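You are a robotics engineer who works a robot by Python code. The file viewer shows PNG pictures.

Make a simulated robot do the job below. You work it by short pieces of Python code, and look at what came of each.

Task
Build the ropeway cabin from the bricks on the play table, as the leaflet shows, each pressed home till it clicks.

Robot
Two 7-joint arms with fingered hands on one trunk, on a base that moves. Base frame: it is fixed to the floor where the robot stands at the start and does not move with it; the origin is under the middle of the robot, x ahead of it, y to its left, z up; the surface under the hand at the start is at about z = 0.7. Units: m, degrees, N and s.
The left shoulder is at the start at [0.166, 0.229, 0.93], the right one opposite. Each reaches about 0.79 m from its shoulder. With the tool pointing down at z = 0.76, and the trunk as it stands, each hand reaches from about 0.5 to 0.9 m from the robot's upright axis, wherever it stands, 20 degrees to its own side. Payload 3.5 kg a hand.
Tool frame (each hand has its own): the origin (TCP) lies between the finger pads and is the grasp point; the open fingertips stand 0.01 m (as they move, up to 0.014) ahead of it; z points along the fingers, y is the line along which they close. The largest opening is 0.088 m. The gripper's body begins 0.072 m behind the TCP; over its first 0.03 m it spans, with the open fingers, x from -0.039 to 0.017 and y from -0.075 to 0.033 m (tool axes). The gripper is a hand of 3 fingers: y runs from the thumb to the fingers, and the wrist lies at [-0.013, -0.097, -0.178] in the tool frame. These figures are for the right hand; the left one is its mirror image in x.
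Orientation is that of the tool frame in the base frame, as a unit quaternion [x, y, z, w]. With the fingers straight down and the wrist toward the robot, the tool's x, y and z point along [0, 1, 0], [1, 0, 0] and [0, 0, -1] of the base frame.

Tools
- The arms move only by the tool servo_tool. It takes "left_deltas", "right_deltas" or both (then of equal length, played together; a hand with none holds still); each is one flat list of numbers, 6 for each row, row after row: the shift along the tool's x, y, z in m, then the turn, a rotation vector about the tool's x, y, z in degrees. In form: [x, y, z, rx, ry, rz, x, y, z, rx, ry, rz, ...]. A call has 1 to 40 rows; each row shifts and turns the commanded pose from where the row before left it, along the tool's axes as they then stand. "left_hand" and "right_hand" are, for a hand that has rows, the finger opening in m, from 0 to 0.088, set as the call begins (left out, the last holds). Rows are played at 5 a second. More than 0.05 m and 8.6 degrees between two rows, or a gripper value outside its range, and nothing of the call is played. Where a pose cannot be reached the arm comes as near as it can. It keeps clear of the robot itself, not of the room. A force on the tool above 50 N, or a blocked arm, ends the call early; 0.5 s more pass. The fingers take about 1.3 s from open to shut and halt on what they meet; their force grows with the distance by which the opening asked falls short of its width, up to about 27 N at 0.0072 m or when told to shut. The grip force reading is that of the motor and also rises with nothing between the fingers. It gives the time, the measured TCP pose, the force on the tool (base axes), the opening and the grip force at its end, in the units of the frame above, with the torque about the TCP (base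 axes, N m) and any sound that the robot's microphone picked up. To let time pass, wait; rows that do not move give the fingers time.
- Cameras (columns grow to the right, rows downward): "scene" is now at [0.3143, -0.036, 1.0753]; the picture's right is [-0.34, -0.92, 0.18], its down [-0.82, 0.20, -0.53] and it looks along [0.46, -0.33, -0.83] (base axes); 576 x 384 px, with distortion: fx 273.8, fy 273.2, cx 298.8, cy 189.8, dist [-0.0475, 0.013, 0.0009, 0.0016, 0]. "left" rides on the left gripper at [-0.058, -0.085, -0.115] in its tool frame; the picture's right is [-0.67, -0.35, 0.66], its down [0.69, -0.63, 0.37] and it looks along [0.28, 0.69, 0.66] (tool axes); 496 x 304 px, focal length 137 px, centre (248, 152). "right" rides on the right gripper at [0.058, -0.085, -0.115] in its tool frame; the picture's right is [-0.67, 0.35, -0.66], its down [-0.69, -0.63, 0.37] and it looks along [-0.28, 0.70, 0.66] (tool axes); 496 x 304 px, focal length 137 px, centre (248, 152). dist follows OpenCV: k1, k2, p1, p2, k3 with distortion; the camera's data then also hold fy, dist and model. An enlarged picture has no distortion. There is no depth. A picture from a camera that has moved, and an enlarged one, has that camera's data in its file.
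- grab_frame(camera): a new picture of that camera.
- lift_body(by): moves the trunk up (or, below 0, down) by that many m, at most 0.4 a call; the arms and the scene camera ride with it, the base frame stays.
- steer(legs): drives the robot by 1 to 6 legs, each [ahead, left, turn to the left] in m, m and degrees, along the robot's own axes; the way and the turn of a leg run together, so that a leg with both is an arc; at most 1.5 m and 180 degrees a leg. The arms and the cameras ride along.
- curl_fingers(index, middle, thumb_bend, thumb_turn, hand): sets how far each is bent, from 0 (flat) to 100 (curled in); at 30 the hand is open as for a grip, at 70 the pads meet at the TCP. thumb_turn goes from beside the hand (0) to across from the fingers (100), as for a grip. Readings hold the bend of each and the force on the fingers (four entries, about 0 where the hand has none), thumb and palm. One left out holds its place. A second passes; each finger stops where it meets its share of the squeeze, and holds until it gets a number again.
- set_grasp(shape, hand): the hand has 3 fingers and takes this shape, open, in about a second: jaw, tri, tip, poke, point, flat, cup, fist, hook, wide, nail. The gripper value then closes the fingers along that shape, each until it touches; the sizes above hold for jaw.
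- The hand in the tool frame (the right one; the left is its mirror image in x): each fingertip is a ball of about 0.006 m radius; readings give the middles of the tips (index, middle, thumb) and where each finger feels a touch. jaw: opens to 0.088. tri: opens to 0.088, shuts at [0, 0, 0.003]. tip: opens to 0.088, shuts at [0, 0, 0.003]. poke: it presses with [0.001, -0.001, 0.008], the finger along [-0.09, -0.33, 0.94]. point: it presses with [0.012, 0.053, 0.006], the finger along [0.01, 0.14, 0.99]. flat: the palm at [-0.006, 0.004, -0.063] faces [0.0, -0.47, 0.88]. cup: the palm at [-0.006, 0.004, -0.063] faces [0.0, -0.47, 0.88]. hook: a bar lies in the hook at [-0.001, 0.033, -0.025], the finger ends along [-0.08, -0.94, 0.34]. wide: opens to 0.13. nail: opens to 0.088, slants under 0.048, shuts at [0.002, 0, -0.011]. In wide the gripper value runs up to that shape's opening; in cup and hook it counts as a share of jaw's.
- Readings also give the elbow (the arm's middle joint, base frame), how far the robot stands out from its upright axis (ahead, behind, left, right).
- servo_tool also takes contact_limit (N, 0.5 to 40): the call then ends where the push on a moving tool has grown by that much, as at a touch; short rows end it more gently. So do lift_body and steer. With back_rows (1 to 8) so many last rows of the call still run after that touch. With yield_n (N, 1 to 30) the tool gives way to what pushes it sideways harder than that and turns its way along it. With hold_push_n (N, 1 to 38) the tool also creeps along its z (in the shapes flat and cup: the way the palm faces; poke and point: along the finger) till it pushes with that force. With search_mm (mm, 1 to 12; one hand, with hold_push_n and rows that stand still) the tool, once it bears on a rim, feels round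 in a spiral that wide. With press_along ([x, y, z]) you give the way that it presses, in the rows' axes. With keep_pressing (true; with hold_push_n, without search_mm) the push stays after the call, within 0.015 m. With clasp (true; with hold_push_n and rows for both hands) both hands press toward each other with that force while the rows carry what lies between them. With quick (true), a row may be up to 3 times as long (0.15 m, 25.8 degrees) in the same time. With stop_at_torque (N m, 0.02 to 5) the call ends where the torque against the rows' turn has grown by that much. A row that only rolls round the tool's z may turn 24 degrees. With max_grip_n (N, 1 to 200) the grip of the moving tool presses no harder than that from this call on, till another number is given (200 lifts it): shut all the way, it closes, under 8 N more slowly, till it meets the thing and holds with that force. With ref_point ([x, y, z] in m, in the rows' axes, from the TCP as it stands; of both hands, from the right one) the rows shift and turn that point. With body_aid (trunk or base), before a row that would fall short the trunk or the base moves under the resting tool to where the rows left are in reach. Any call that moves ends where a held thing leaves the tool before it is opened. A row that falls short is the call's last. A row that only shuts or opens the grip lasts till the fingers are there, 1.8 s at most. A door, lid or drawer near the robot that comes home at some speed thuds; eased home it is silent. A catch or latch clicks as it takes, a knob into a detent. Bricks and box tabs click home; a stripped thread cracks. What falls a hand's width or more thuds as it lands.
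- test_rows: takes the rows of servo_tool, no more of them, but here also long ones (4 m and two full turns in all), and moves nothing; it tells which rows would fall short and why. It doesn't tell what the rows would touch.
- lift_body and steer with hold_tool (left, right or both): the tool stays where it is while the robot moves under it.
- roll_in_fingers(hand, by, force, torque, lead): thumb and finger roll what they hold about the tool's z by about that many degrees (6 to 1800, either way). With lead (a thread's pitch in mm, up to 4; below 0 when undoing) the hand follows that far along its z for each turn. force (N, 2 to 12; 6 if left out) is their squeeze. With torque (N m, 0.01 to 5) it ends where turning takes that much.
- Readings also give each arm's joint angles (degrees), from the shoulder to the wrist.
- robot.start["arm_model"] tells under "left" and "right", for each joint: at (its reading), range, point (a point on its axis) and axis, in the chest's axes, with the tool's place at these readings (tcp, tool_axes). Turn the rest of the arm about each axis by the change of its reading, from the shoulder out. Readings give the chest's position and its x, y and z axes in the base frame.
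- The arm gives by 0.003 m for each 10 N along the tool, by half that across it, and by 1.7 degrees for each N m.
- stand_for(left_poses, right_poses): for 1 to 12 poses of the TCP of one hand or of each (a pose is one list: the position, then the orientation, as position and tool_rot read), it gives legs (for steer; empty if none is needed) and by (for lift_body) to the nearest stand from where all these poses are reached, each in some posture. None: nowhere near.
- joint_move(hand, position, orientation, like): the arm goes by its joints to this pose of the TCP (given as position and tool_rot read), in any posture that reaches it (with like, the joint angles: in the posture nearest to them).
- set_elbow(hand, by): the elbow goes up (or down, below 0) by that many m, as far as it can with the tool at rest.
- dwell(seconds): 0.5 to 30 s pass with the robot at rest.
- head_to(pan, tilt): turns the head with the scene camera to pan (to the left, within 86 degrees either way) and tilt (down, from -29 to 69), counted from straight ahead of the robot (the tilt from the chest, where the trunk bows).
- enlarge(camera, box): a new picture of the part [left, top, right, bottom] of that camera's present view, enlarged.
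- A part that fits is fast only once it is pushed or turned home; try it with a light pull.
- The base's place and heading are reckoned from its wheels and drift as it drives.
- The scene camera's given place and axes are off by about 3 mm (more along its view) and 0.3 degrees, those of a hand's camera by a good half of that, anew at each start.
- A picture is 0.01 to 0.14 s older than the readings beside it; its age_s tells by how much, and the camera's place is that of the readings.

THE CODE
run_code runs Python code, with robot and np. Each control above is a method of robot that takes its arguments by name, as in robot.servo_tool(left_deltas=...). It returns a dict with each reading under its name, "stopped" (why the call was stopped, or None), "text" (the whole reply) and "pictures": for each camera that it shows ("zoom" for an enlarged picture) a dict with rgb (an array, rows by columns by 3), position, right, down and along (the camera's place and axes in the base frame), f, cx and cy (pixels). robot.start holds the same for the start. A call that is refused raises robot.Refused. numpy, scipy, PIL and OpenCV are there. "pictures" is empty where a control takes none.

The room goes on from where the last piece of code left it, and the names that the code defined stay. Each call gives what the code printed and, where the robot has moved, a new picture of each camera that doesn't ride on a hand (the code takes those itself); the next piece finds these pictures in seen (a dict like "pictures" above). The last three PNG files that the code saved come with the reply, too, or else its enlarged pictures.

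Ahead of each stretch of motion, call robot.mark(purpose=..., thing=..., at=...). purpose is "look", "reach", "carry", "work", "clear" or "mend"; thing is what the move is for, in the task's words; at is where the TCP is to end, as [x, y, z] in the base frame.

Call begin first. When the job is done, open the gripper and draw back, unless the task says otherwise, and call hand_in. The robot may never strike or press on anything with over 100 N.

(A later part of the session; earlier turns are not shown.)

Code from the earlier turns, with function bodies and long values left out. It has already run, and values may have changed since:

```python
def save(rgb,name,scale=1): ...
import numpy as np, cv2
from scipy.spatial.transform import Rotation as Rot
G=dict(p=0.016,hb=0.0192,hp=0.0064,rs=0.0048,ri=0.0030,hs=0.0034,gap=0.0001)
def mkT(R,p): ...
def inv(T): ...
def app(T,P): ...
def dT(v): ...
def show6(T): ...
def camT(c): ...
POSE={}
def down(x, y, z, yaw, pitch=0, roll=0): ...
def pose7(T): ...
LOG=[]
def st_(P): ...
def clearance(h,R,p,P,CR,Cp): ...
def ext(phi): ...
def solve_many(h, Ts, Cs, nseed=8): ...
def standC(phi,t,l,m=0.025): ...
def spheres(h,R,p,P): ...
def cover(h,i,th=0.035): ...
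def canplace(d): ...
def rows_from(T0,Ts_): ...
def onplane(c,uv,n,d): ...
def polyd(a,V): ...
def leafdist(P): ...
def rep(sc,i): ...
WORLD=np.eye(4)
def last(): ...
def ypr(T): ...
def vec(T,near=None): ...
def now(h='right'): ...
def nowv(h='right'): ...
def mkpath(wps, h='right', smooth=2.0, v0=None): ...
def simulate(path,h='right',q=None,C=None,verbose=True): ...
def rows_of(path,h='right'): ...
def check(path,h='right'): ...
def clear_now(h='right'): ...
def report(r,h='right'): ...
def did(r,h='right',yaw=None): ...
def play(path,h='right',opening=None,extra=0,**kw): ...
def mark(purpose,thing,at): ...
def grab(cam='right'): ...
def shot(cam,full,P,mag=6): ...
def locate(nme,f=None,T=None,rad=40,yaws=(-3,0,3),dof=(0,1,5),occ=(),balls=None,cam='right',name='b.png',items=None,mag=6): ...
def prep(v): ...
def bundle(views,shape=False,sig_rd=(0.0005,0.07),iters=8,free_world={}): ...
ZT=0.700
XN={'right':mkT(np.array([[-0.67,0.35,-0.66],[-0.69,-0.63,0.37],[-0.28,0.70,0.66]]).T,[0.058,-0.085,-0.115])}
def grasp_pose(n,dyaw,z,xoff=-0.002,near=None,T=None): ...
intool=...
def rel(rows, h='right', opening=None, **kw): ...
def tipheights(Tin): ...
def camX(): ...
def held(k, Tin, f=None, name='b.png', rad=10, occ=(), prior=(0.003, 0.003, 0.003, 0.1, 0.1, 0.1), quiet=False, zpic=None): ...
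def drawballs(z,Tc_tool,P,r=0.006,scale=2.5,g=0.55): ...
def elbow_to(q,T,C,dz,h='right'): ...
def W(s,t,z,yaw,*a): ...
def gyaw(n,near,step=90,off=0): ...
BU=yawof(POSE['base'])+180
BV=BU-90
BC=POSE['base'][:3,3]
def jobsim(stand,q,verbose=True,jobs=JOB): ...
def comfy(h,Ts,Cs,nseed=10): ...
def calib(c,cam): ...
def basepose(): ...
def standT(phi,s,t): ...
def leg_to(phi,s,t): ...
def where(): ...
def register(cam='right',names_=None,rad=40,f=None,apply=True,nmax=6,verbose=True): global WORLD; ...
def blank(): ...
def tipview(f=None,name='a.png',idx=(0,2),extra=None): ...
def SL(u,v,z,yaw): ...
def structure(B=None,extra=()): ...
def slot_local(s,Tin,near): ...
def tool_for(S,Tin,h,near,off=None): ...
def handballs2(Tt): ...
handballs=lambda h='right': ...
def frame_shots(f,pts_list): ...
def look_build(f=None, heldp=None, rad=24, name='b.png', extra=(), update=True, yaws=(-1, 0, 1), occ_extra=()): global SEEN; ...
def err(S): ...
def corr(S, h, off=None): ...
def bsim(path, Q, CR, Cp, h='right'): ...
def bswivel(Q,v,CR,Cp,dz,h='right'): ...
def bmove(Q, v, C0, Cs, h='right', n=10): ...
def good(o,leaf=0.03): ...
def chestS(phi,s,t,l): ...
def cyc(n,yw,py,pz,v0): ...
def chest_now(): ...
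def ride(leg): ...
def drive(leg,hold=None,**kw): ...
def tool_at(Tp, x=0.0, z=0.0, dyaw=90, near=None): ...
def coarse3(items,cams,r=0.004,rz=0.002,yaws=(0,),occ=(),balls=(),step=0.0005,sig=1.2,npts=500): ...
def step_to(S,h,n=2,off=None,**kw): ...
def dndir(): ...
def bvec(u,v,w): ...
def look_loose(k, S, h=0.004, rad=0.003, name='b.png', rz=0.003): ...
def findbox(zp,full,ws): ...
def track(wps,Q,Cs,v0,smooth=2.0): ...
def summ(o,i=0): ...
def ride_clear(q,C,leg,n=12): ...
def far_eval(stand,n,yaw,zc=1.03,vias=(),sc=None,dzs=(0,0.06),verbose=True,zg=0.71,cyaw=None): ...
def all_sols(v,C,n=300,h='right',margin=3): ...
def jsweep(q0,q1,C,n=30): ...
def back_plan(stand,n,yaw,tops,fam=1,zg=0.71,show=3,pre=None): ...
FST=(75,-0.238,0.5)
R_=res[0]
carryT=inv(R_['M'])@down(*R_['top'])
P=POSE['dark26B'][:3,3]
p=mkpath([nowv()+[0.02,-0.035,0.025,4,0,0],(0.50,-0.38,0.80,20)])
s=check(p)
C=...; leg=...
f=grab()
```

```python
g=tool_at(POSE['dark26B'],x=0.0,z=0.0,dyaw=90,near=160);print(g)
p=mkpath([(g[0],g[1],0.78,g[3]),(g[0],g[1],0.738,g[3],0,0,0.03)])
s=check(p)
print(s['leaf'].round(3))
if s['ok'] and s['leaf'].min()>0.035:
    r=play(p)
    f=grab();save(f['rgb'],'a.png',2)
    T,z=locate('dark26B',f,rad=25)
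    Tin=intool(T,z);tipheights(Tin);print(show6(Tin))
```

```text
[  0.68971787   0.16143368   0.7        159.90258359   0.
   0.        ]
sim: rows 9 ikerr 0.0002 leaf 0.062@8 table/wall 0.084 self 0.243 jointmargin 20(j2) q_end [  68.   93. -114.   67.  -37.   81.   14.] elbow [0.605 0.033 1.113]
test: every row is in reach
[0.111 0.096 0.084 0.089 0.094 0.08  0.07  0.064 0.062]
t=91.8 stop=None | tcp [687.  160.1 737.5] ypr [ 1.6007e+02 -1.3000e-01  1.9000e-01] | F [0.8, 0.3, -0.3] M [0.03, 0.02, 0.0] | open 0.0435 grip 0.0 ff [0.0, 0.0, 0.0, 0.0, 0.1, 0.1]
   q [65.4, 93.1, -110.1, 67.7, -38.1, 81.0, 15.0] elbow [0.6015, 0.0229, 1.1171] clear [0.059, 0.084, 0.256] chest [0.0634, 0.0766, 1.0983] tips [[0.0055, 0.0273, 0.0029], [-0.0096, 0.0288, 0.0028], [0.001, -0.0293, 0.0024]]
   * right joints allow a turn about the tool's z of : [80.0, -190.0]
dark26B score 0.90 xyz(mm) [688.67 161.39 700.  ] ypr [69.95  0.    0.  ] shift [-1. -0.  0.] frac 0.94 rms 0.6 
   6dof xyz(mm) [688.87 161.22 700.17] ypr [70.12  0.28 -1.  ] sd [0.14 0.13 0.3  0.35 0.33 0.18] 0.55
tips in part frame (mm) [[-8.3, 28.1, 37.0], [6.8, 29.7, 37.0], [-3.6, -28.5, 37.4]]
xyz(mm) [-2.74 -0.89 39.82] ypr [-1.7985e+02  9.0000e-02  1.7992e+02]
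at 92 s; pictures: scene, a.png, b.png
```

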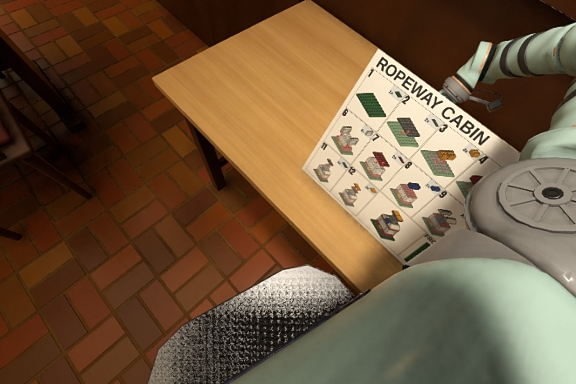

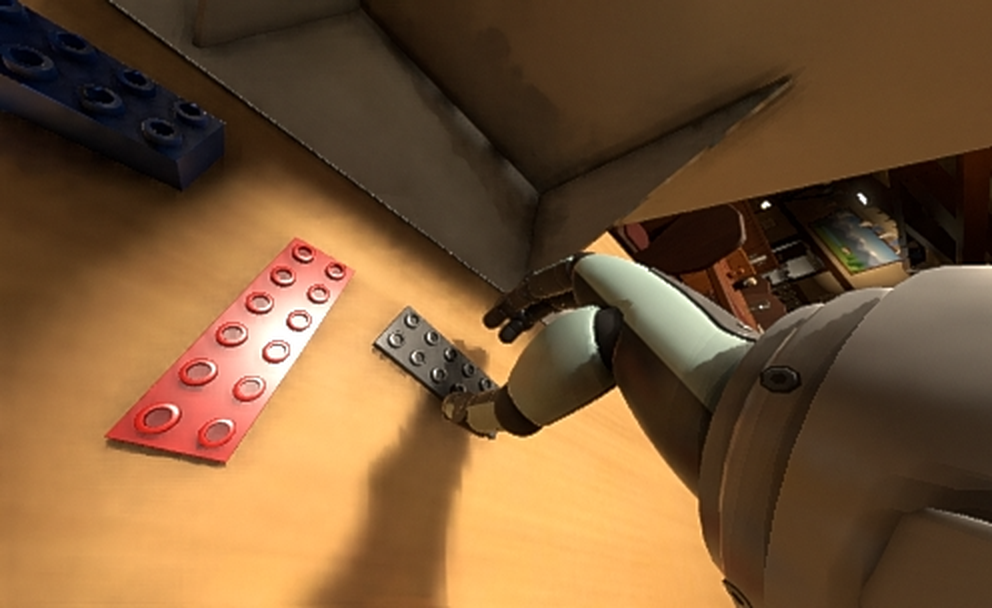

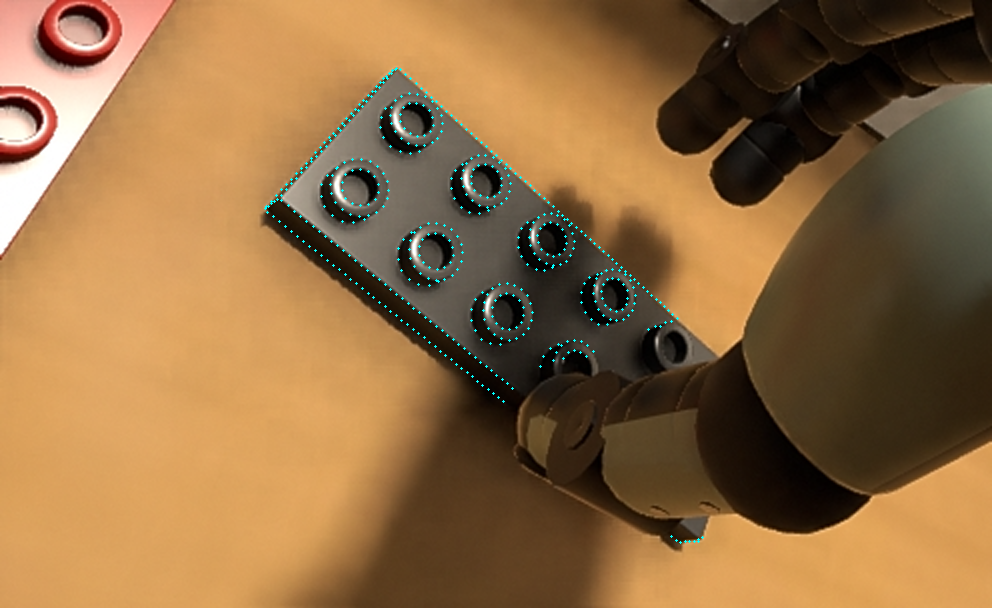

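```python
POSE['dark26B']=T
r=rel([(-1.2,-0.2,14,0,0,0),(-0.8,-0.1,9,0,0,0),(0,0,3.5)],opening=0.038)
f=grab();Tin,z=held('p26',mkT(np.eye(3),[0.002,0.0003,-0.0265])@Tin,f);tipheights(Tin)
```

```text
t=93.3 stop=None | tcp [689.7 162.5 711.9] ypr [ 1.5998e+02 -4.0000e-02  2.5000e-01] | F [-0.4, 0.4, 0.3] M [-0.05, 0.01, 0.03] | open 0.0381 grip 0.1 ff [0.1, 0.0, 0.1, 0.1, 0.0, 0.0]
   q [61.5, 88.1, -109.4, 62.0, -35.2, 81.0, 12.4] elbow [0.6059, 0.0362, 1.0913] clear [0.055, 0.058, 0.256] chest [0.0634, 0.0766, 1.0983] tips [[0.0051, 0.0258, 0.0031], [-0.0098, 0.0253, 0.0031], [-0.0002, -0.0252, 0.0011]]
   * right joints allow a turn about the tool's z of : [80.0, -190.0]
held p26 xyz(mm) [ 1.42  0.76 11.61] ypr [-1.7988e+02  1.7000e-01  1.7898e+02] sd [0.15 0.12 0.24 0.28 0.28 0.19] frac 0.95 rms 0.57
tips in part frame (mm) [[-3.7, 24.9, 9.0], [11.2, 24.4, 8.9], [1.7, -26.1, 10.0]]
at 93 s; pictures: scene, b.png
```

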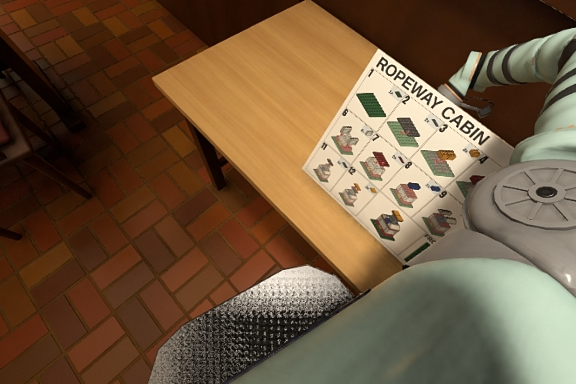

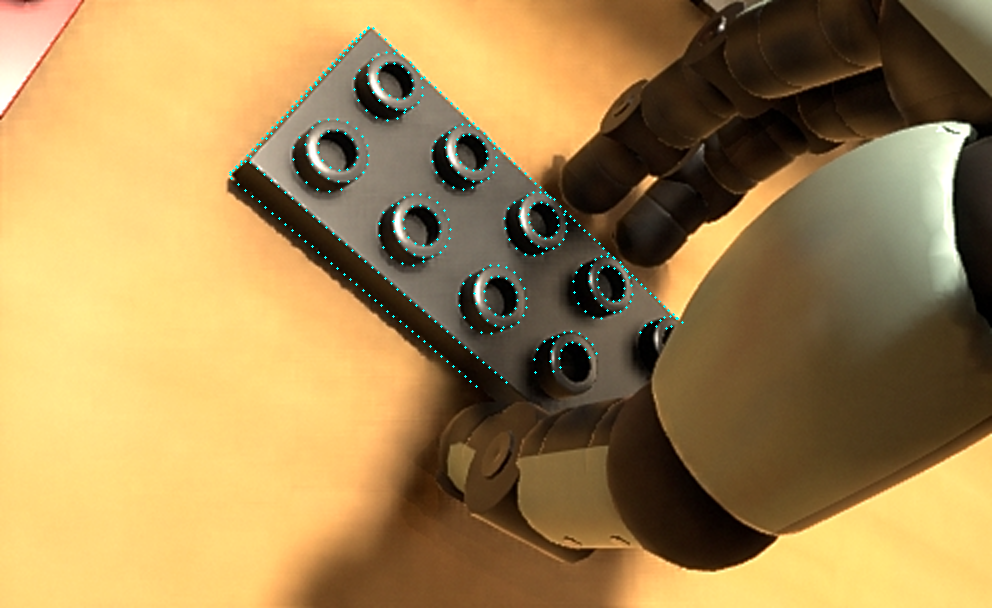

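```python
r=robot.grab_frame(camera='right');print(r.keys());print(r['text'][:1500])
```

```text
dict_keys(['stopped', 'text', 'taken', 'pictures'])
taken
at 93 s; pictures: none, as the robot has not moved
```

```python
r=rel([(0.25,0.1,0.6)]*4+[(0,0,0.4)]*5,contact_limit=1.5)
print(r['text'][:600])
f=grab();Tin,z=held('p26',mkT(np.eye(3),[-0.001,-0.0004,-0.003])@Tin,f);tipheights(Tin)
```

```text
t=94.9 stop=stopped in row 5 (right hand): the force on the tool changed by as much as was asked; the commanded pose now lies on the row's line, as far along as the tool got | tcp [690.3 162.7 710.4] ypr [ 1.6007e+02 -4.0000e-02  2.5000e-01] | F [-0.5, -0.8, 1.1] M [-0.01, 0.03, -0.01] | open 0.0381 grip 0.1 ff [0.0, 1.0, 0.1, 0.0, 0.6, 0.0]
   q [61.2, 87.8, -109.3, 61.6, -35.0, 81.0, 12.1] elbow [0.6079, 0.0386, 1.089] clear [0.055, 0.056, 0.256] chest [0.0631, 0.0765, 1.0983] tips [[0.0051, 0.0258, 0.0031], [-0.0098, 0.0253, 0.0031], [-0.0002, -0.0252, 0.0011]]
   * right_touch : [None, [-0.0084, 0.0246, 0.0096], [0.0029, -0.0284, 0.0098]]
   * right joints allow a turn about the tool's z of : [80.0, -190.0]
   * stopped in row 5 (right hand) : the force on the tool changed by as much as was asked; the commanded pose now lies on the row's line, as far along as the tool got
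time_s: 94.9
left_position: [0.2194, 0.4823, 1.1762]
left_tool_rot: [0.187, 0.982, 0.001, 0.0]
left_ft_force: [0.0, -0.2, 0.1]
left_moment: [-0.04, 0.01, -0.04]
left_opening: 0.0878
left_gripper_force: 0.2
left_shape: jaw
left_bend: [30.0, 30.0, 30.0, 97.0]
left_finger forces: [0.0, 0.0, 0.0, 0.1, 0.0, 0.0]
left_fingertips: [[-0.0055, 0.0488, 0.0024], [0.0093, 0.0497, 0.0031], [-0.0004, -0.0502, 0.0014]]
left_joint angles: [149.0, 49.2, -94.2, 100.2, 130.2, -94.4, 108.8]
left_elbow: [-0.1179, 0.4132, 1.3508]
right_position: [0.6936, 0.1578, 0.7104]
right_tool_rot: [-0.571, 0.821, -0.001, -0.00
held p26 xyz(mm) [1.16 0.63 9.75] ypr [-179.81    0.27  178.89] sd [0.16 0.13 0.25 0.29 0.29 0.2 ] frac 0.92 rms 0.56
tips in part frame (mm) [[-4.0, 25.0, 7.2], [10.9, 24.6, 7.1], [1.5, -26.0, 8.1]]
at 95 s; pictures: scene, b.png
```

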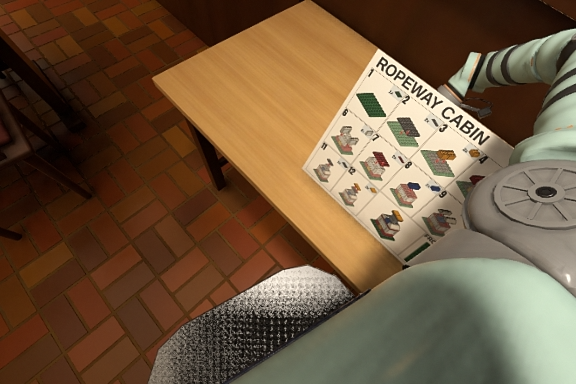

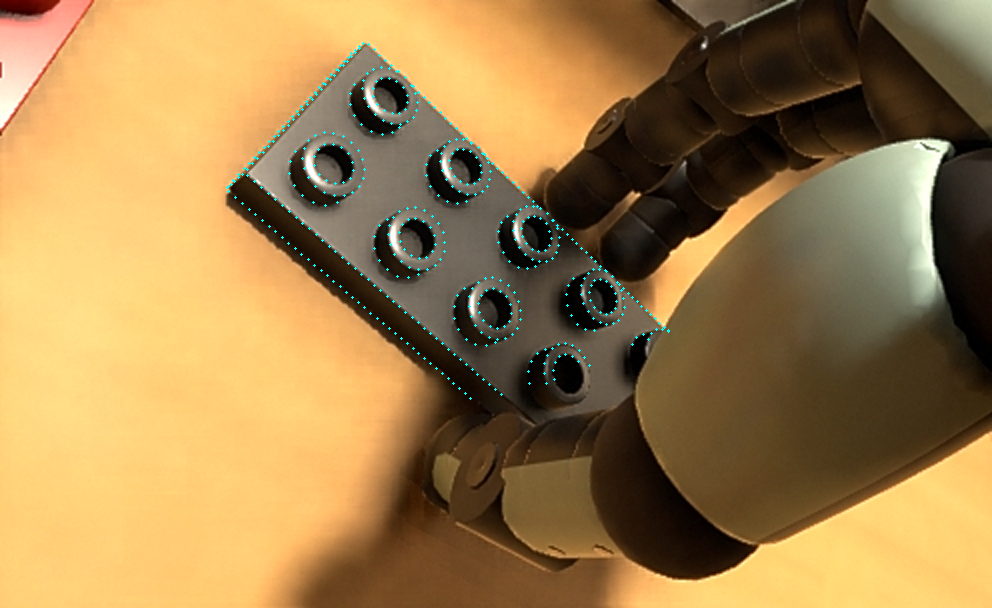

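```python
r=rel([(0,0,0)]*6,opening=0.0,max_grip_n=7)
f=grab();Tin,z=held('p26',Tin,f);tipheights(Tin)
```

```text
t=96.2 stop=None | tcp [690.7 162.7 710.6] ypr [ 1.5998e+02 -4.0000e-02  2.5000e-01] | F [0.7, 0.0, 3.0] M [0.0, 0.02, -0.03] | open 0.0274 grip 6.8 ff [3.7, 2.2, 0.0, 0.1, 6.8, 0.0]
   q [61.2, 87.8, -109.3, 61.6, -35.1, 81.0, 12.2] elbow [0.6075, 0.0342, 1.0901] clear [0.055, 0.057, 0.256] chest [0.0632, 0.0765, 1.0983] tips [[0.0048, 0.0192, 0.0035], [-0.0096, 0.0191, 0.0031], [0.0006, -0.0205, 0.0023]]
   * left_mean force : [0.17, 0.06, -0.06]
   * right_mean force : [0.41, -0.34, 2.3]
   * right_touch : [[0.0057, 0.0144, 0.0037], [-0.0094, 0.0147, 0.0036], [0.0004, -0.0162, 0.0037]]
   * right joints allow a turn about the tool's z of : [80.0, -190.0]
held p26 xyz(mm) [ 1.72 -2.02 10.06] ypr [-1.7774e+02  1.2000e-01  1.7903e+02] sd [0.16 0.12 0.26 0.3  0.31 0.19] frac 0.95 rms 0.52
tips in part frame (mm) [[-3.9, 21.0, 6.9], [10.5, 21.4, 7.3], [1.9, -18.6, 7.4]]
at 96 s; pictures: scene, b.png
```

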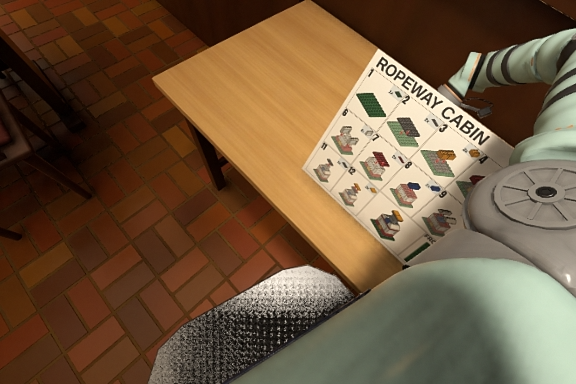

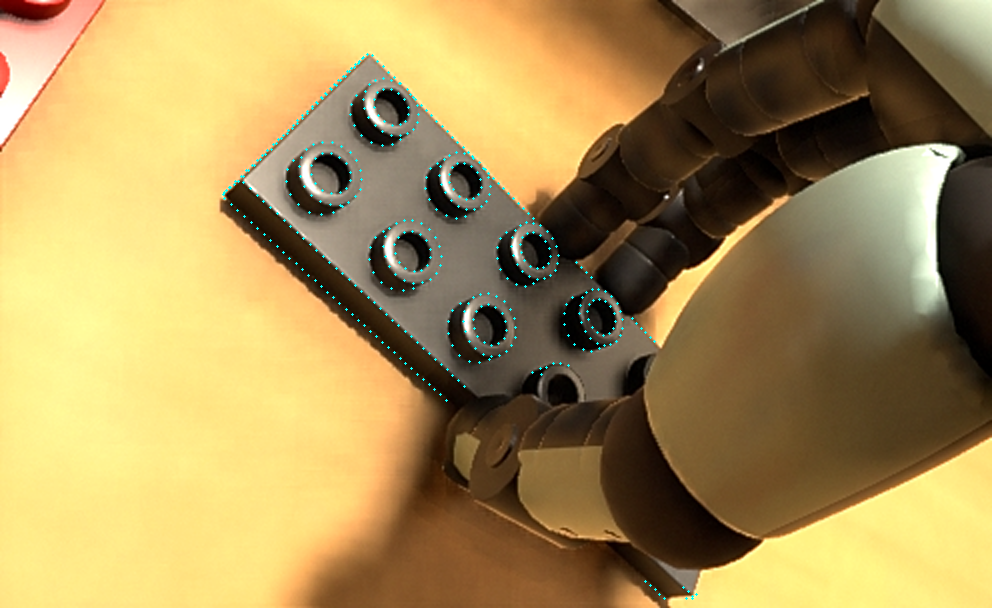

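```python
mark('carry','second dark 2x6 plate',(BC[0],BC[1],0.72))
r=rel([(0,0,-1.5),(0,0,-3),(0,0,-4),(0,0,-4)])
f=grab();Tin,z=held('p26',Tin,f);tipheights(Tin)
```

```text
t=97.6 stop=stopped in row 4 (right hand): the held thing left the tool; the commanded pose is now the measured one | tcp [689.  161.6 721.2] ypr [ 1.5998e+02 -4.0000e-02  2.5000e-01] | F [0.5, 0.0, -0.4] M [0.0, 0.01, -0.01] | open 0.0115 grip 0.1 ff [0.0, 0.1, 0.0, 0.0, 0.0, 0.1]
   q [62.6, 89.8, -109.2, 63.9, -36.4, 81.0, 13.4] elbow [0.6057, 0.0333, 1.0999] clear [0.057, 0.067, 0.256] chest [0.0635, 0.0767, 1.0983] tips [[0.0048, 0.0114, 0.0028], [-0.009, 0.0102, 0.0034], [-0.0003, -0.0137, 0.0022]]
   * right joints allow a turn about the tool's z of : [80.0, -190.0]
   * stopped in row 4 (right hand) : the held thing left the tool; the commanded pose is now the measured one
held p26 xyz(mm) [ 3.82 -9.26  9.9 ] ypr [-179.85   -0.87  171.33] sd [0.34 0.28 0.66 0.71 0.53 0.44] frac 0.58 rms 0.83
tips in part frame (mm) [[-1.1, 19.4, 10.1], [12.7, 18.3, 9.6], [4.0, -5.5, 7.0]]
at 98 s; pictures: scene, b.png
```

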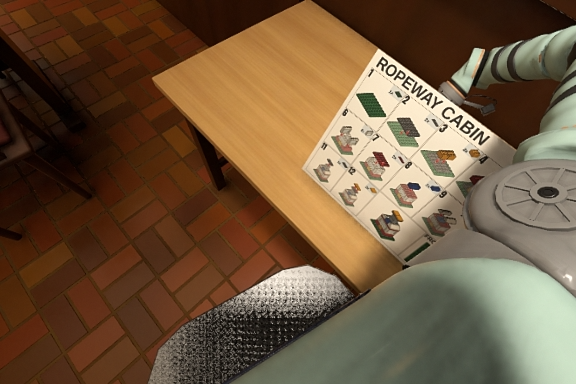

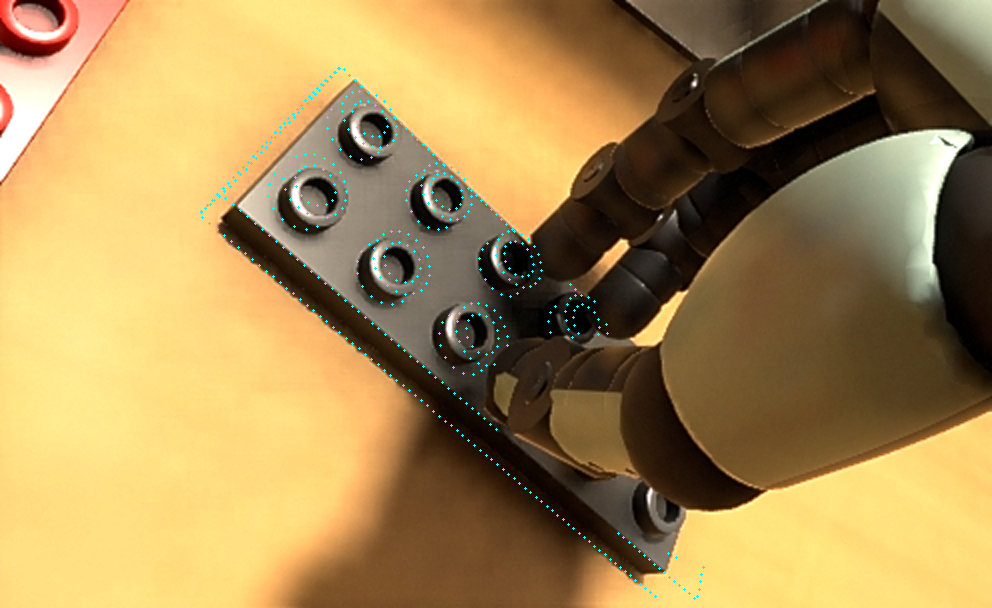

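```python
for i,r in enumerate(LOG):
    if r['time_s']>20 and r['time_s']<72:
        print(i,r['time_s'],r['right_shape'],'z %.4f'%r['right_position'][2],'open',r['right_opening'],'g',r['right_gripper_force'],'ff',[r['right_finger forces'][j] for j in (0,1,4)],'Fz',r['right_ft_force'][2],'bend',r['right_bend'],'\n     tips',(np.array(r['right_fingertips'])*1000).round(1).tolist(),'touch',[None if t is None else (np.array(t)*1000).round(1).tolist() for t in r.get('right_touch',[])], (r['stopped'] or '')[:70])
```

```text
10 21.3 wide z 0.7076 open 0.0977 g 0.1 ff [0.0, 0.0, 0.0] Fz -0.6 bend [26.0, 26.0, 4.0, 98.0] 
     tips [[4.9, 54.2, -0.8], [-9.5, 56.4, -0.5], [-0.5, -55.4, -2.1]] touch [] 
11 23.3 wide z 0.7052 open 0.0979 g 0.1 ff [0.1, 0.6, 0.0] Fz 0.1 bend [24.0, 26.0, 4.0, 99.0] 
     tips [[4.6, 56.3, 0.3], [-9.5, 56.4, -0.5], [-0.5, -55.4, -2.1]] touch [None, [-5.9, 58.7, 5.5], None] stopped in row 7 (right hand): the force on the tool changed by as muc
12 24.4 wide z 0.7069 open 0.0887 g 5.6 ff [4.7, 2.2, 6.3] Fz 5.0 bend [29.0, 29.0, 24.0, 97.0] 
     tips [[5.0, 50.8, 2.1], [-8.5, 52.0, 2.4], [0.6, -52.8, 0.5]] touch [[4.7, 47.1, 1.8], [-6.7, 50.9, 5.5], [0.0, -48.5, 1.3]] 
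13 25.8 wide z 0.7260 open 0.0719 g 0.1 ff [0.0, 0.0, 0.0] Fz 0.7 bend [38.0, 39.0, 37.0, 98.0] 
     tips [[5.3, 40.5, 3.3], [-9.0, 40.3, 4.4], [0.3, -39.6, 3.1]] touch [] stopped in row 4 (right hand): the held thing left the tool; the comma
14 28.7 nail z 0.7260 open 0.0827 g 0.1 ff [0.1, 0.0, 0.0] Fz 0.3 bend [33.0, 92.0, 31.0, 97.0] 
     tips [[-0.4, 45.8, 3.4], [-8.1, -4.0, -38.2], [0.5, -49.3, 1.4]] touch [] 
15 30.0 nail z 0.7300 open 0.032 g 0.0 ff [0.1, 0.1, 0.1] Fz -0.1 bend [72.0, 94.0, 44.0, 100.0] 
     tips [[1.9, 15.8, -14.1], [-7.6, -3.7, -40.5], [0.6, -18.1, -13.2]] touch [] 
16 34.0 nail z 0.7290 open 0.034 g 0.1 ff [0.0, 0.0, 0.0] Fz -0.6 bend [64.0, 93.0, 43.0, 100.0] 
     tips [[0.9, 23.3, -10.1], [-8.2, -2.5, -40.3], [0.2, -23.5, -11.2]] touch [] 
17 37.0 nail z 0.7100 open 0.0419 g 0.1 ff [0.1, 0.0, 0.1] Fz 0.3 bend [59.0, 93.0, 38.0, 100.0] 
     tips [[1.2, 26.8, -11.4], [-8.2, -2.5, -40.3], [0.6, -27.1, -11.5]] touch [] 
18 39.0 nail z 0.6953 open 0.0424 g 0.1 ff [0.5, 0.0, 0.1] Fz 0.7 bend [58.0, 93.0, 38.0, 100.0] 
     tips [[-0.5, 27.3, -11.1], [-8.2, -2.5, -40.3], [0.6, -26.9, -11.8]] touch [[2.2, 25.5, -3.8], None, None] stopped in row 7 (right hand): the force on the tool changed by as muc
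19 41.5 nail z 0.6951 open 0.0264 g 5.4 ff [8.6, 0.0, 8.3] Fz 3.3 bend [70.0, 100.0, 50.0, 100.0] 
     tips [[1.2, 17.7, -11.0], [-6.7, -1.5, -48.8], [1.7, -20.8, -11.6]] touch [[0.9, 15.2, -8.6], None, [-0.1, -17.9, -9.1]] 
20 42.6 nail z 0.7231 open 0.0261 g 6.0 ff [5.8, 0.0, 5.8] Fz 0.0 bend [70.0, 100.0, 50.0, 100.0] 
     tips [[2.2, 18.5, -9.3], [-6.7, -1.5, -48.8], [2.4, -20.8, -11.0]] touch [[-0.5, 15.1, -8.0], None, [-0.6, -17.7, -6.4]] 
21 44.4 nail z 0.7224 open 0.0261 g 6.6 ff [6.3, 0.1, 6.4] Fz 0.6 bend [70.0, 100.0, 50.0, 100.0] 
     tips [[2.2, 18.5, -9.3], [-6.7, -1.5, -48.8], [0.8, -21.2, -11.4]] touch [[-0.2, 14.6, -8.0], None, [-1.9, -16.1, -5.8]] 
22 46.7 nail z 0.7464 open 0.0119 g 0.1 ff [0.0, 0.0, 0.1] Fz 0.8 bend [74.0, 94.0, 50.0, 100.0] 
     tips [[1.8, 9.7, -9.9], [-6.8, -3.0, -40.6], [2.3, -12.6, -12.2]] touch [] stopped in row 10 (right hand): the held thing left the tool; the comm
23 48.9 nail z 0.7424 open 0.0001 g 6.7 ff [0.0, 0.0, 0.0] Fz 0.4 bend [76.0, 100.0, 54.0, 100.0] 
     tips [[3.7, 2.2, -9.7], [-7.2, -2.1, -48.8], [2.2, -5.1, -10.6]] touch [] 
24 49.8 jaw z 0.7423 open 0.0764 g 0.1 ff [0.1, 0.0, 0.1] Fz -0.1 bend [34.0, 37.0, 37.0, 99.0] 
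     tips [[3.7, 42.9, 4.2], [-10.0, 42.1, 3.4], [0.7, -46.9, 2.2]] touch [] 
25 51.3 jaw z 0.7324 open 0.0378 g 0.1 ff [0.1, 0.0, 0.0] Fz 0.3 bend [52.0, 51.0, 54.0, 100.0] 
     tips [[6.0, 25.9, 3.7], [-8.6, 25.5, 4.0], [0.4, -23.5, 1.6]] touch [] 
26 52.8 jaw z 0.7142 open 0.0431 g 0.0 ff [0.1, 0.0, 0.0] Fz -0.1 bend [50.0, 50.0, 51.0, 100.0] 
     tips [[4.5, 28.0, 3.9], [-8.6, 28.1, 2.8], [0.4, -27.9, 2.7]] touch [] 
27 54.0 jaw z 0.7127 open 0.0271 g 11.7 ff [7.2, 2.2, 7.5] Fz 1.5 bend [58.0, 58.0, 57.0, 100.0] 
     tips [[5.0, 18.7, 4.0], [-9.1, 19.5, 2.7], [0.6, -20.3, 2.8]] touch [[4.5, 16.1, 5.0], [-8.8, 15.3, 2.4], [-0.3, -17.0, 2.1]] 
28 55.2 jaw z 0.7317 open 0.0263 g 11.7 ff [7.8, 3.7, 11.5] Fz -0.9 bend [58.0, 58.0, 57.0, 100.0] 
     tips [[4.2, 17.8, 4.0], [-9.8, 18.9, 2.3], [0.1, -19.5, 1.4]] touch [[4.4, 14.6, 3.7], [-10.4, 14.6, 2.4], [-0.1, -17.1, 2.5]] 
29 57.6 jaw z 0.7250 open 0.0263 g 11.9 ff [7.8, 3.6, 11.5] Fz 0.2 bend [58.0, 58.0, 57.0, 100.0] 
     tips [[4.2, 17.8, 4.0], [-9.8, 18.9, 2.3], [0.1, -19.5, 1.4]] touch [[4.2, 15.3, 4.0], [-10.3, 15.2, 3.2], [-0.8, -17.2, 2.0]] 
30 58.5 jaw z 0.7222 open 0.0263 g 12.0 ff [7.9, 3.8, 11.4] Fz -0.6 bend [58.0, 58.0, 57.0, 100.0] 
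     tips [[4.2, 17.8, 4.0], [-9.8, 18.9, 2.3], [0.1, -19.5, 1.4]] touch [[4.6, 15.1, 3.2], [-10.1, 15.6, 3.3], [0.3, -16.7, 1.9]] 
31 60.3 jaw z 0.7257 open 0.026 g 12.1 ff [8.0, 3.6, 11.5] Fz -0.1 bend [59.0, 59.0, 57.0, 100.0] 
     tips [[4.2, 17.8, 4.0], [-9.8, 18.9, 2.3], [-0.2, -22.0, 2.1]] touch [[3.7, 14.8, 4.3], [-9.3, 14.4, 3.3], [0.0, -17.0, 1.6]] 
32 61.1 jaw z 0.7211 open 0.026 g 12.2 ff [7.9, 3.6, 11.5] Fz 0.2 bend [59.0, 59.0, 57.0, 100.0] 
     tips [[4.2, 17.8, 4.0], [-9.8, 18.9, 2.3], [-0.2, -22.0, 2.1]] touch [[4.4, 15.2, 3.9], [-10.6, 14.5, 2.2], [-0.9, -17.5, 1.4]] 
33 62.2 jaw z 0.7212 open 0.0262 g 11.5 ff [7.8, 3.7, 11.5] Fz -0.8 bend [59.0, 59.0, 57.0, 100.0] 
     tips [[4.2, 17.8, 4.0], [-9.8, 18.9, 2.3], [-0.2, -22.0, 2.1]] touch [[3.4, 15.0, 4.4], [-10.1, 15.1, 2.9], [0.6, -16.6, 1.9]] stopped in row 3 (right hand): the force on the tool changed by as muc
34 62.8 jaw z 0.7204 open 0.0269 g 2.9 ff [2.7, 1.2, 6.8] Fz 3.0 bend [59.0, 58.0, 57.0, 100.0] 
     tips [[4.5, 18.1, 2.7], [-9.8, 18.9, 2.3], [0.9, -22.6, 3.1]] touch [[4.5, 14.8, 3.2], [-10.1, 14.3, 3.0], [-1.1, -19.5, 6.1]] 
35 63.5 jaw z 0.7205 open 0.0269 g 3.2 ff [2.2, 0.9, 5.1] Fz 1.8 bend [59.0, 58.0, 56.0, 100.0] 
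     tips [[4.5, 18.1, 2.7], [-9.8, 18.9, 2.3], [0.9, -22.6, 3.1]] touch [[4.2, 14.0, 3.5], [-9.9, 13.9, 3.3], [-1.3, -19.7, 5.4]] 
36 64.0 jaw z 0.7217 open 0.0269 g 2.6 ff [2.3, 0.7, 3.1] Fz -0.2 bend [59.0, 58.0, 56.0, 100.0] 
     tips [[4.5, 18.1, 2.7], [-9.8, 18.9, 2.3], [0.9, -22.6, 3.1]] touch [[5.6, 14.0, 3.4], [-8.8, 13.8, 2.4], [0.3, -18.5, 3.1]] 
37 65.6 jaw z 0.7219 open 0.0353 g 0.1 ff [0.1, 0.1, 0.0] Fz -0.5 bend [53.0, 53.0, 54.0, 100.0] 
     tips [[4.9, 23.8, 3.4], [-9.8, 25.3, 2.8], [0.1, -24.4, 2.9]] touch [] 
38 66.4 jaw z 0.7353 open 0.0353 g 0.0 ff [0.0, 0.0, 0.1] Fz 0.3 bend [53.0, 53.0, 54.0, 100.0] 
     tips [[4.9, 23.8, 3.4], [-9.8, 25.3, 2.8], [0.1, -24.4, 2.9]] touch [] 
39 67.5 jaw z 0.7353 open 0.0055 g 0.0 ff [0.0, 0.0, 0.0] Fz 0.5 bend [67.0, 66.0, 67.0, 100.0] 
     tips [[4.7, 9.2, 4.5], [-10.1, 10.2, 3.7], [-0.5, -10.8, 3.0]] touch [] 
40 70.0 jaw z 0.7233 open 0.0 g 5.0 ff [0.0, 0.0, 0.0] Fz 4.1 bend [71.0, 72.0, 70.0, 100.0] 
     tips [[5.7, -0.7, 1.9], [-10.2, -0.3, 1.2], [-1.6, 2.0, 1.3]] touch [] stopped in row 10 (right hand): the force on the tool changed by as mu
41 71.3 jaw z 0.7206 open 0.0 g 5.1 ff [0.0, 0.0, 0.0] Fz 31.5 bend [71.0, 72.0, 70.0, 100.0] 
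     tips [[5.7, -0.7, 1.9], [-8.7, -0.2, 1.5], [-1.6, 2.0, 1.3]] touch []
at 98 s; pictures: none, as the robot has not moved
```

```python
f=grab()
T,z=locate('dark26B',f,rad=30,yaws=(-6,-4,-2,0,2,4,6),name='a.png');Tin=intool(T,z);print(show6(Tin));tipheights(Tin)
Tr,zr=locate('red26B',f,rad=30,name='b.png')
print(st_(T[:3,3]),st_(Tr[:3,3]))
```

```text
dark26B score 0.87 xyz(mm) [689.26 161.56 700.  ] ypr [69.42  0.    0.  ] shift [0.6 0.2 0. ] frac 0.92 rms 0.58 
   6dof xyz(mm) [689.77 160.99 700.94] ypr [69.69  0.4  -0.76] sd [0.14 0.12 0.27 0.35 0.3  0.18] 0.52
xyz(mm) [ 0.16 -0.67 22.52] ypr [-1.7933e+02  1.3000e-01  1.7983e+02]
tips in part frame (mm) [[-4.7, 12.0, 19.8], [9.1, 10.9, 19.1], [0.7, -13.1, 20.3]]
red26B score 0.92 xyz(mm) [697.41  67.04 700.  ] ypr [174.68   0.     0.  ] shift [-1.8  0.1  0. ] frac 0.94 rms 0.82 
   6dof xyz(mm) [697.57  67.2  700.98] ypr [ 1.7466e+02 -1.3000e-01  3.7000e-01] sd [0.04 0.04 0.15 0.42 0.21 0.07] 0.64
[0.38720288 0.68599941 0.7       ] [0.40583727 0.59297453 0.7       ]
at 98 s; pictures: a.png, b.png
```

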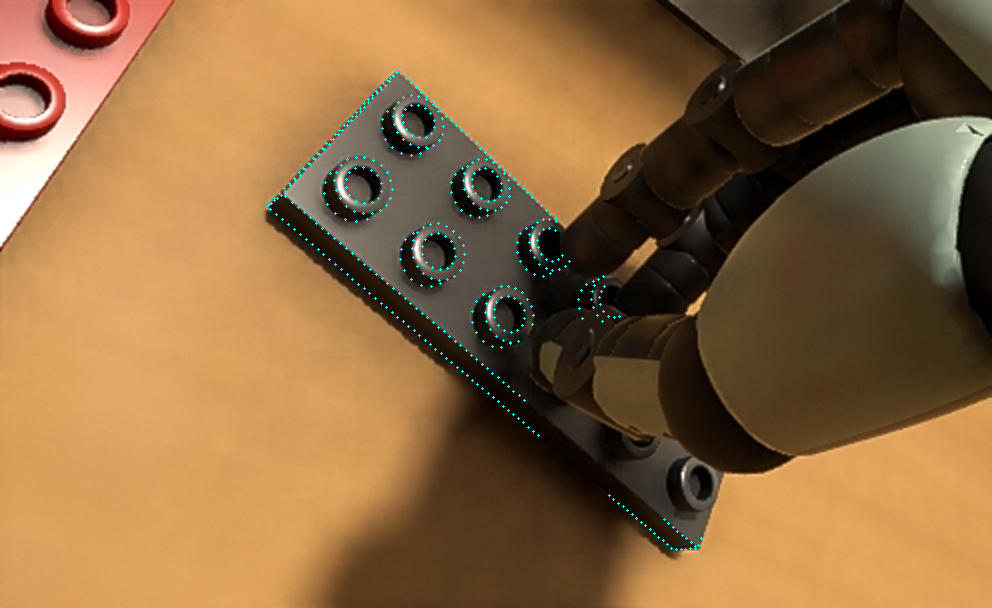

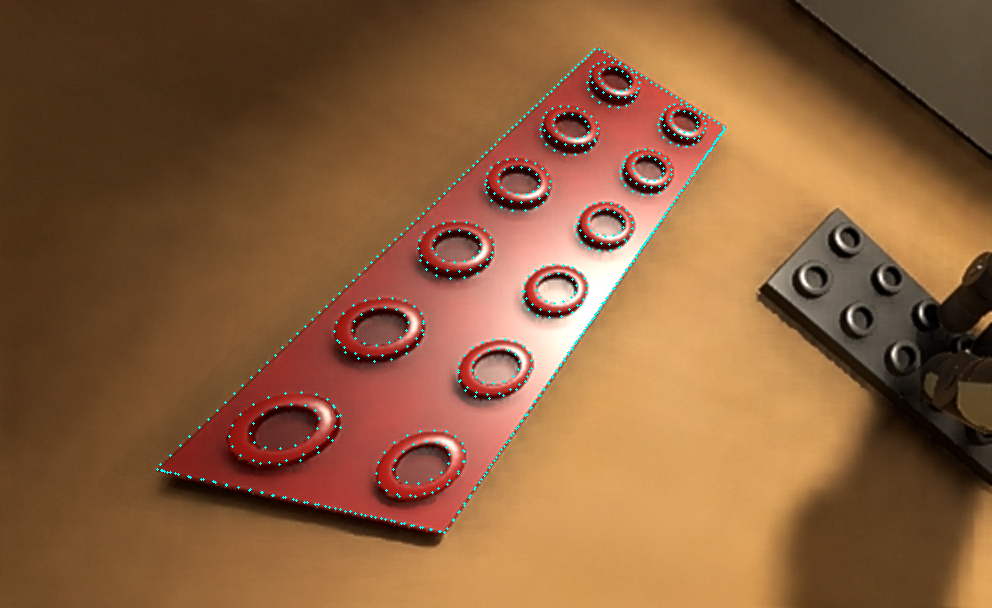

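```python
POSE['dark26B']=T;POSE['red26B']=Tr
mark('mend','second dark 2x6 plate',(T[0,3],T[1,3],0.71))
r=rel([(0,0.3,0),(0,0.3,0),(0,0.2,0.5),(0,0,4),(0,0,4),(0,0,1.5)]+[(0,0,0.5)]*7,opening=0.038,contact_limit=1.3)
r=rel([(0,0,0)]*6,opening=0.0,max_grip_n=2)
f=grab();Tin,z=held('p26',mkT(np.eye(3),[0,-0.001,-0.0122])@Tin,f);tipheights(Tin)
```

```text
t=101.1 stop=stopped in row 11 (right hand): the force on the tool changed by as much as was asked; the commanded pose now lies on the row's line, as far along as the tool got | tcp [689.9 162.6 710.6] ypr [ 1.6007e+02 -1.3000e-01  1.9000e-01] | F [0.4, 0.1, 1.3] M [0.0, 0.01, 0.0] | open 0.0377 grip 0.0 ff [0.3, 0.0, 0.0, 0.0, 0.1, 0.0]
   q [61.0, 87.9, -108.8, 61.9, -35.3, 80.8, 12.5] elbow [0.6083, 0.0369, 1.09] clear [0.055, 0.057, 0.256] chest [0.0634, 0.0766, 1.0983] tips [[0.0047, 0.0251, 0.003], [-0.0095, 0.0256, 0.0031], [0.0003, -0.0265, 0.0019]]
   * right_touch : [[0.0091, 0.0263, 0.0104], None, None]
   * right joints allow a turn about the tool's z of : [80.0, -190.0]
   * stopped in row 11 (right hand) : the force on the tool changed by as much as was asked; the commanded pose now lies on the row's line, as far along as the tool got
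t=102.4 stop=None | tcp [689.9 162.6 710.8] ypr [ 1.5998e+02 -4.0000e-02  2.5000e-01] | F [-0.2, -0.3, 1.1] M [-0.03, 0.01, 0.01] | open 0.0286 grip 2.2 ff [1.3, 0.7, 0.0, 0.0, 2.4, 0.1]
   q [61.1, 88.0, -108.8, 61.9, -35.3, 80.8, 12.5] elbow [0.6083, 0.0369, 1.09] clear [0.055, 0.057, 0.256] chest [0.0633, 0.0766, 1.0983] tips [[0.0047, 0.0201, 0.0031], [-0.0086, 0.0203, 0.0031], [0.0006, -0.0211, 0.0018]]
   * left_mean force : [-0.12, 0.0, -0.29]
   * right_mean force : [-0.02, -0.2, 0.81]
   * right_touch : [[0.0051, 0.0154, 0.0035], [-0.0094, 0.0151, 0.0039], [0.0001, -0.0171, 0.0039]]
   * right joints allow a turn about the tool's z of : [80.0, -190.0]
held p26 xyz(mm) [ 1.64 -1.71 10.33] ypr [-179.71    0.    179.04] sd [0.15 0.12 0.25 0.31 0.31 0.19] frac 0.95 rms 0.57
tips in part frame (mm) [[-3.2, 21.7, 7.6], [10.1, 21.9, 7.6], [1.1, -19.5, 8.2]]
at 102 s; pictures: scene, b.png
```

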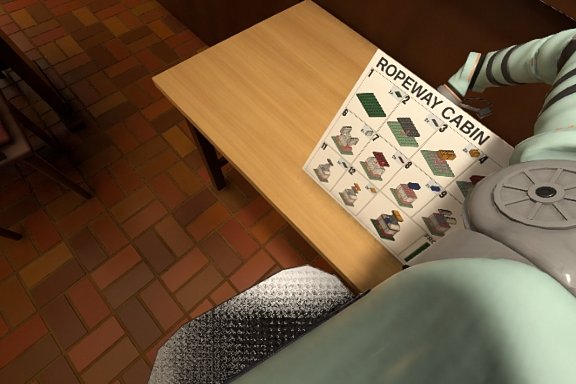

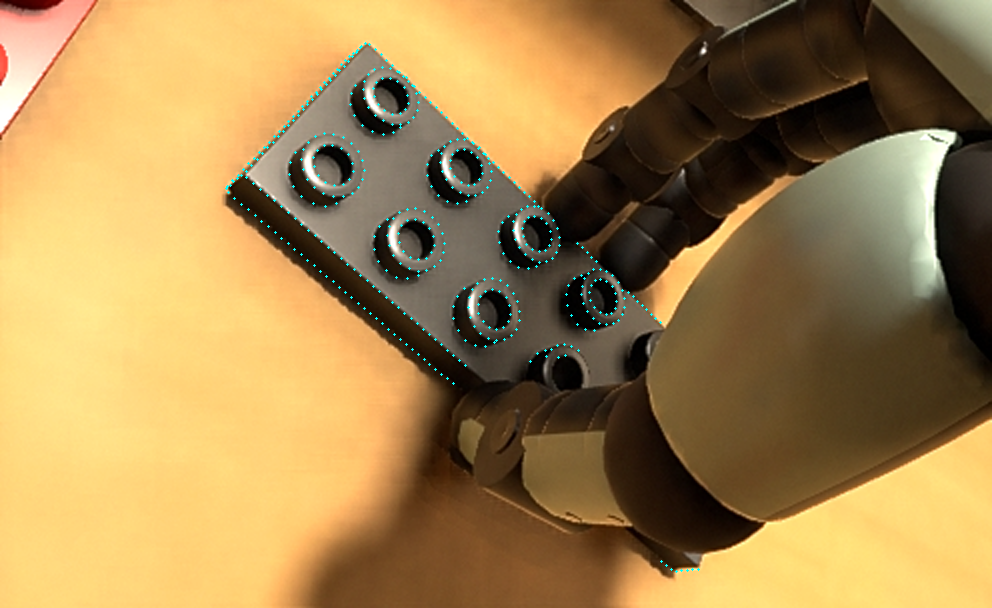

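```python
Tw=inv(WORLD)@camT(f)@inv(XN['right']);v=vec(Tw,160)
pocket=app(Tr,[0.016,0,0]);yw=v[3]+2
g=pocket-down(0,0,0,yw)[:3,:3]@[0.0005,-0.0235,0];g[2]=v[2]
D=inv(Tw)@down(g[0],g[1],g[2],yw);d=D[:3,3]*1000;print(d,Rot.from_matrix(D[:3,:3]).as_rotvec(degrees=True))
# gap from the leading end to the red plate's side
cor=app(inv(Tr)@Tw@Tin,[(sx*0.048,sy*0.016,0) for sx in (-1,1) for sy in (-1,1)]);print((cor*1000).round(1))
rows=[(2,0,-14),(17,0,-2,0,0,-0.5),(45,d[1]/2,0,0,0,-1),(d[0]-64,d[1]/2,1,0,0,-0.5),(0,0,5.5)]
p=[];Tc=now()
for w in rows:
    w=np.array(list(w)+[0]*(6-len(w)),float);Tc=Tc@dT(np.r_[w[:3]/1000,np.radians(w[3:])]);p.append(vec(Tc,160))
s=check(p);print(s['leaf'].round(3))
```

```text
[92.04675893 -2.00851218  0.11385549] [ 0.10196038 -0.0713031  -2.00006342]
[[  13.3  -42.7    1.8]
 [  44.2  -50.9    1.4]
 [ -11.3 -135.5    1.7]
 [  19.6 -143.7    1.3]]
sim: rows 5 ikerr 0.0001 leaf 0.039@4 table/wall 0.067 self 0.256 jointmargin 35(j3) q_end [  57.  100. -112.   77.  -33.   74.    6.] elbow [ 0.598 -0.011  1.127]
test: every row is in reach
[0.058 0.055 0.046 0.041 0.039]
at 102 s; pictures: scene
```

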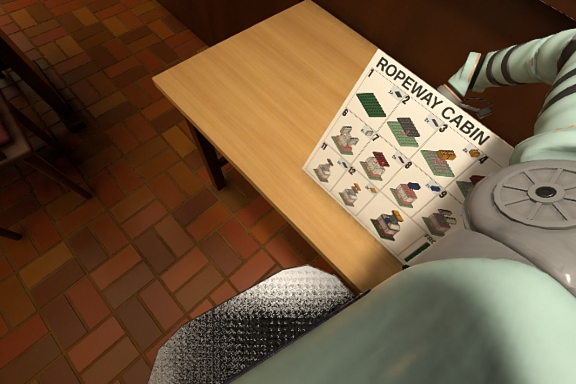

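```python
r=rel(rows,max_grip_n=1.3)
f=grab();save(f['rgb'],'a.png',2)
Tin2,z=held('p26',Tin,f);tipheights(Tin2)
```

```text
t=103.4 stop=stopped in row 3 (right hand): the held thing left the tool; the commanded pose is now the measured one | tcp [686.4 156.9 724.6] ypr [ 1.6007e+02 -4.0000e-02  2.5000e-01] | F [-0.4, -0.6, 0.3] M [-0.01, 0.0, 0.01] | open 0.0200 grip 0.0 ff [0.1, 0.0, 0.1, 0.0, 0.0, 0.0]
   q [62.2, 91.5, -108.4, 66.3, -37.0, 80.1, 14.1] elbow [0.6032, 0.0266, 1.1045] clear [0.056, 0.071, 0.257] chest [0.0646, 0.0779, 1.0974] tips [[0.0053, 0.0138, 0.0031], [-0.0092, 0.0154, 0.0039], [-0.0001, -0.0156, 0.0021]]
   * right joints allow a turn about the tool's z of : [80.0, -190.0]
   * stopped in row 3 (right hand) : the held thing left the tool; the commanded pose is now the measured one
held p26 xyz(mm) [-2.5   0.36 12.01] ypr [-177.97   -1.22 -176.99] sd [0.42 0.48 0.75 0.99 0.86 0.6 ] frac 0.32 rms 0.83
tips in part frame (mm) [[-8.5, 13.6, 8.0], [6.0, 15.7, 7.4], [-2.0, -15.5, 10.7]]
at 104 s; pictures: scene, a.png, b.png
```

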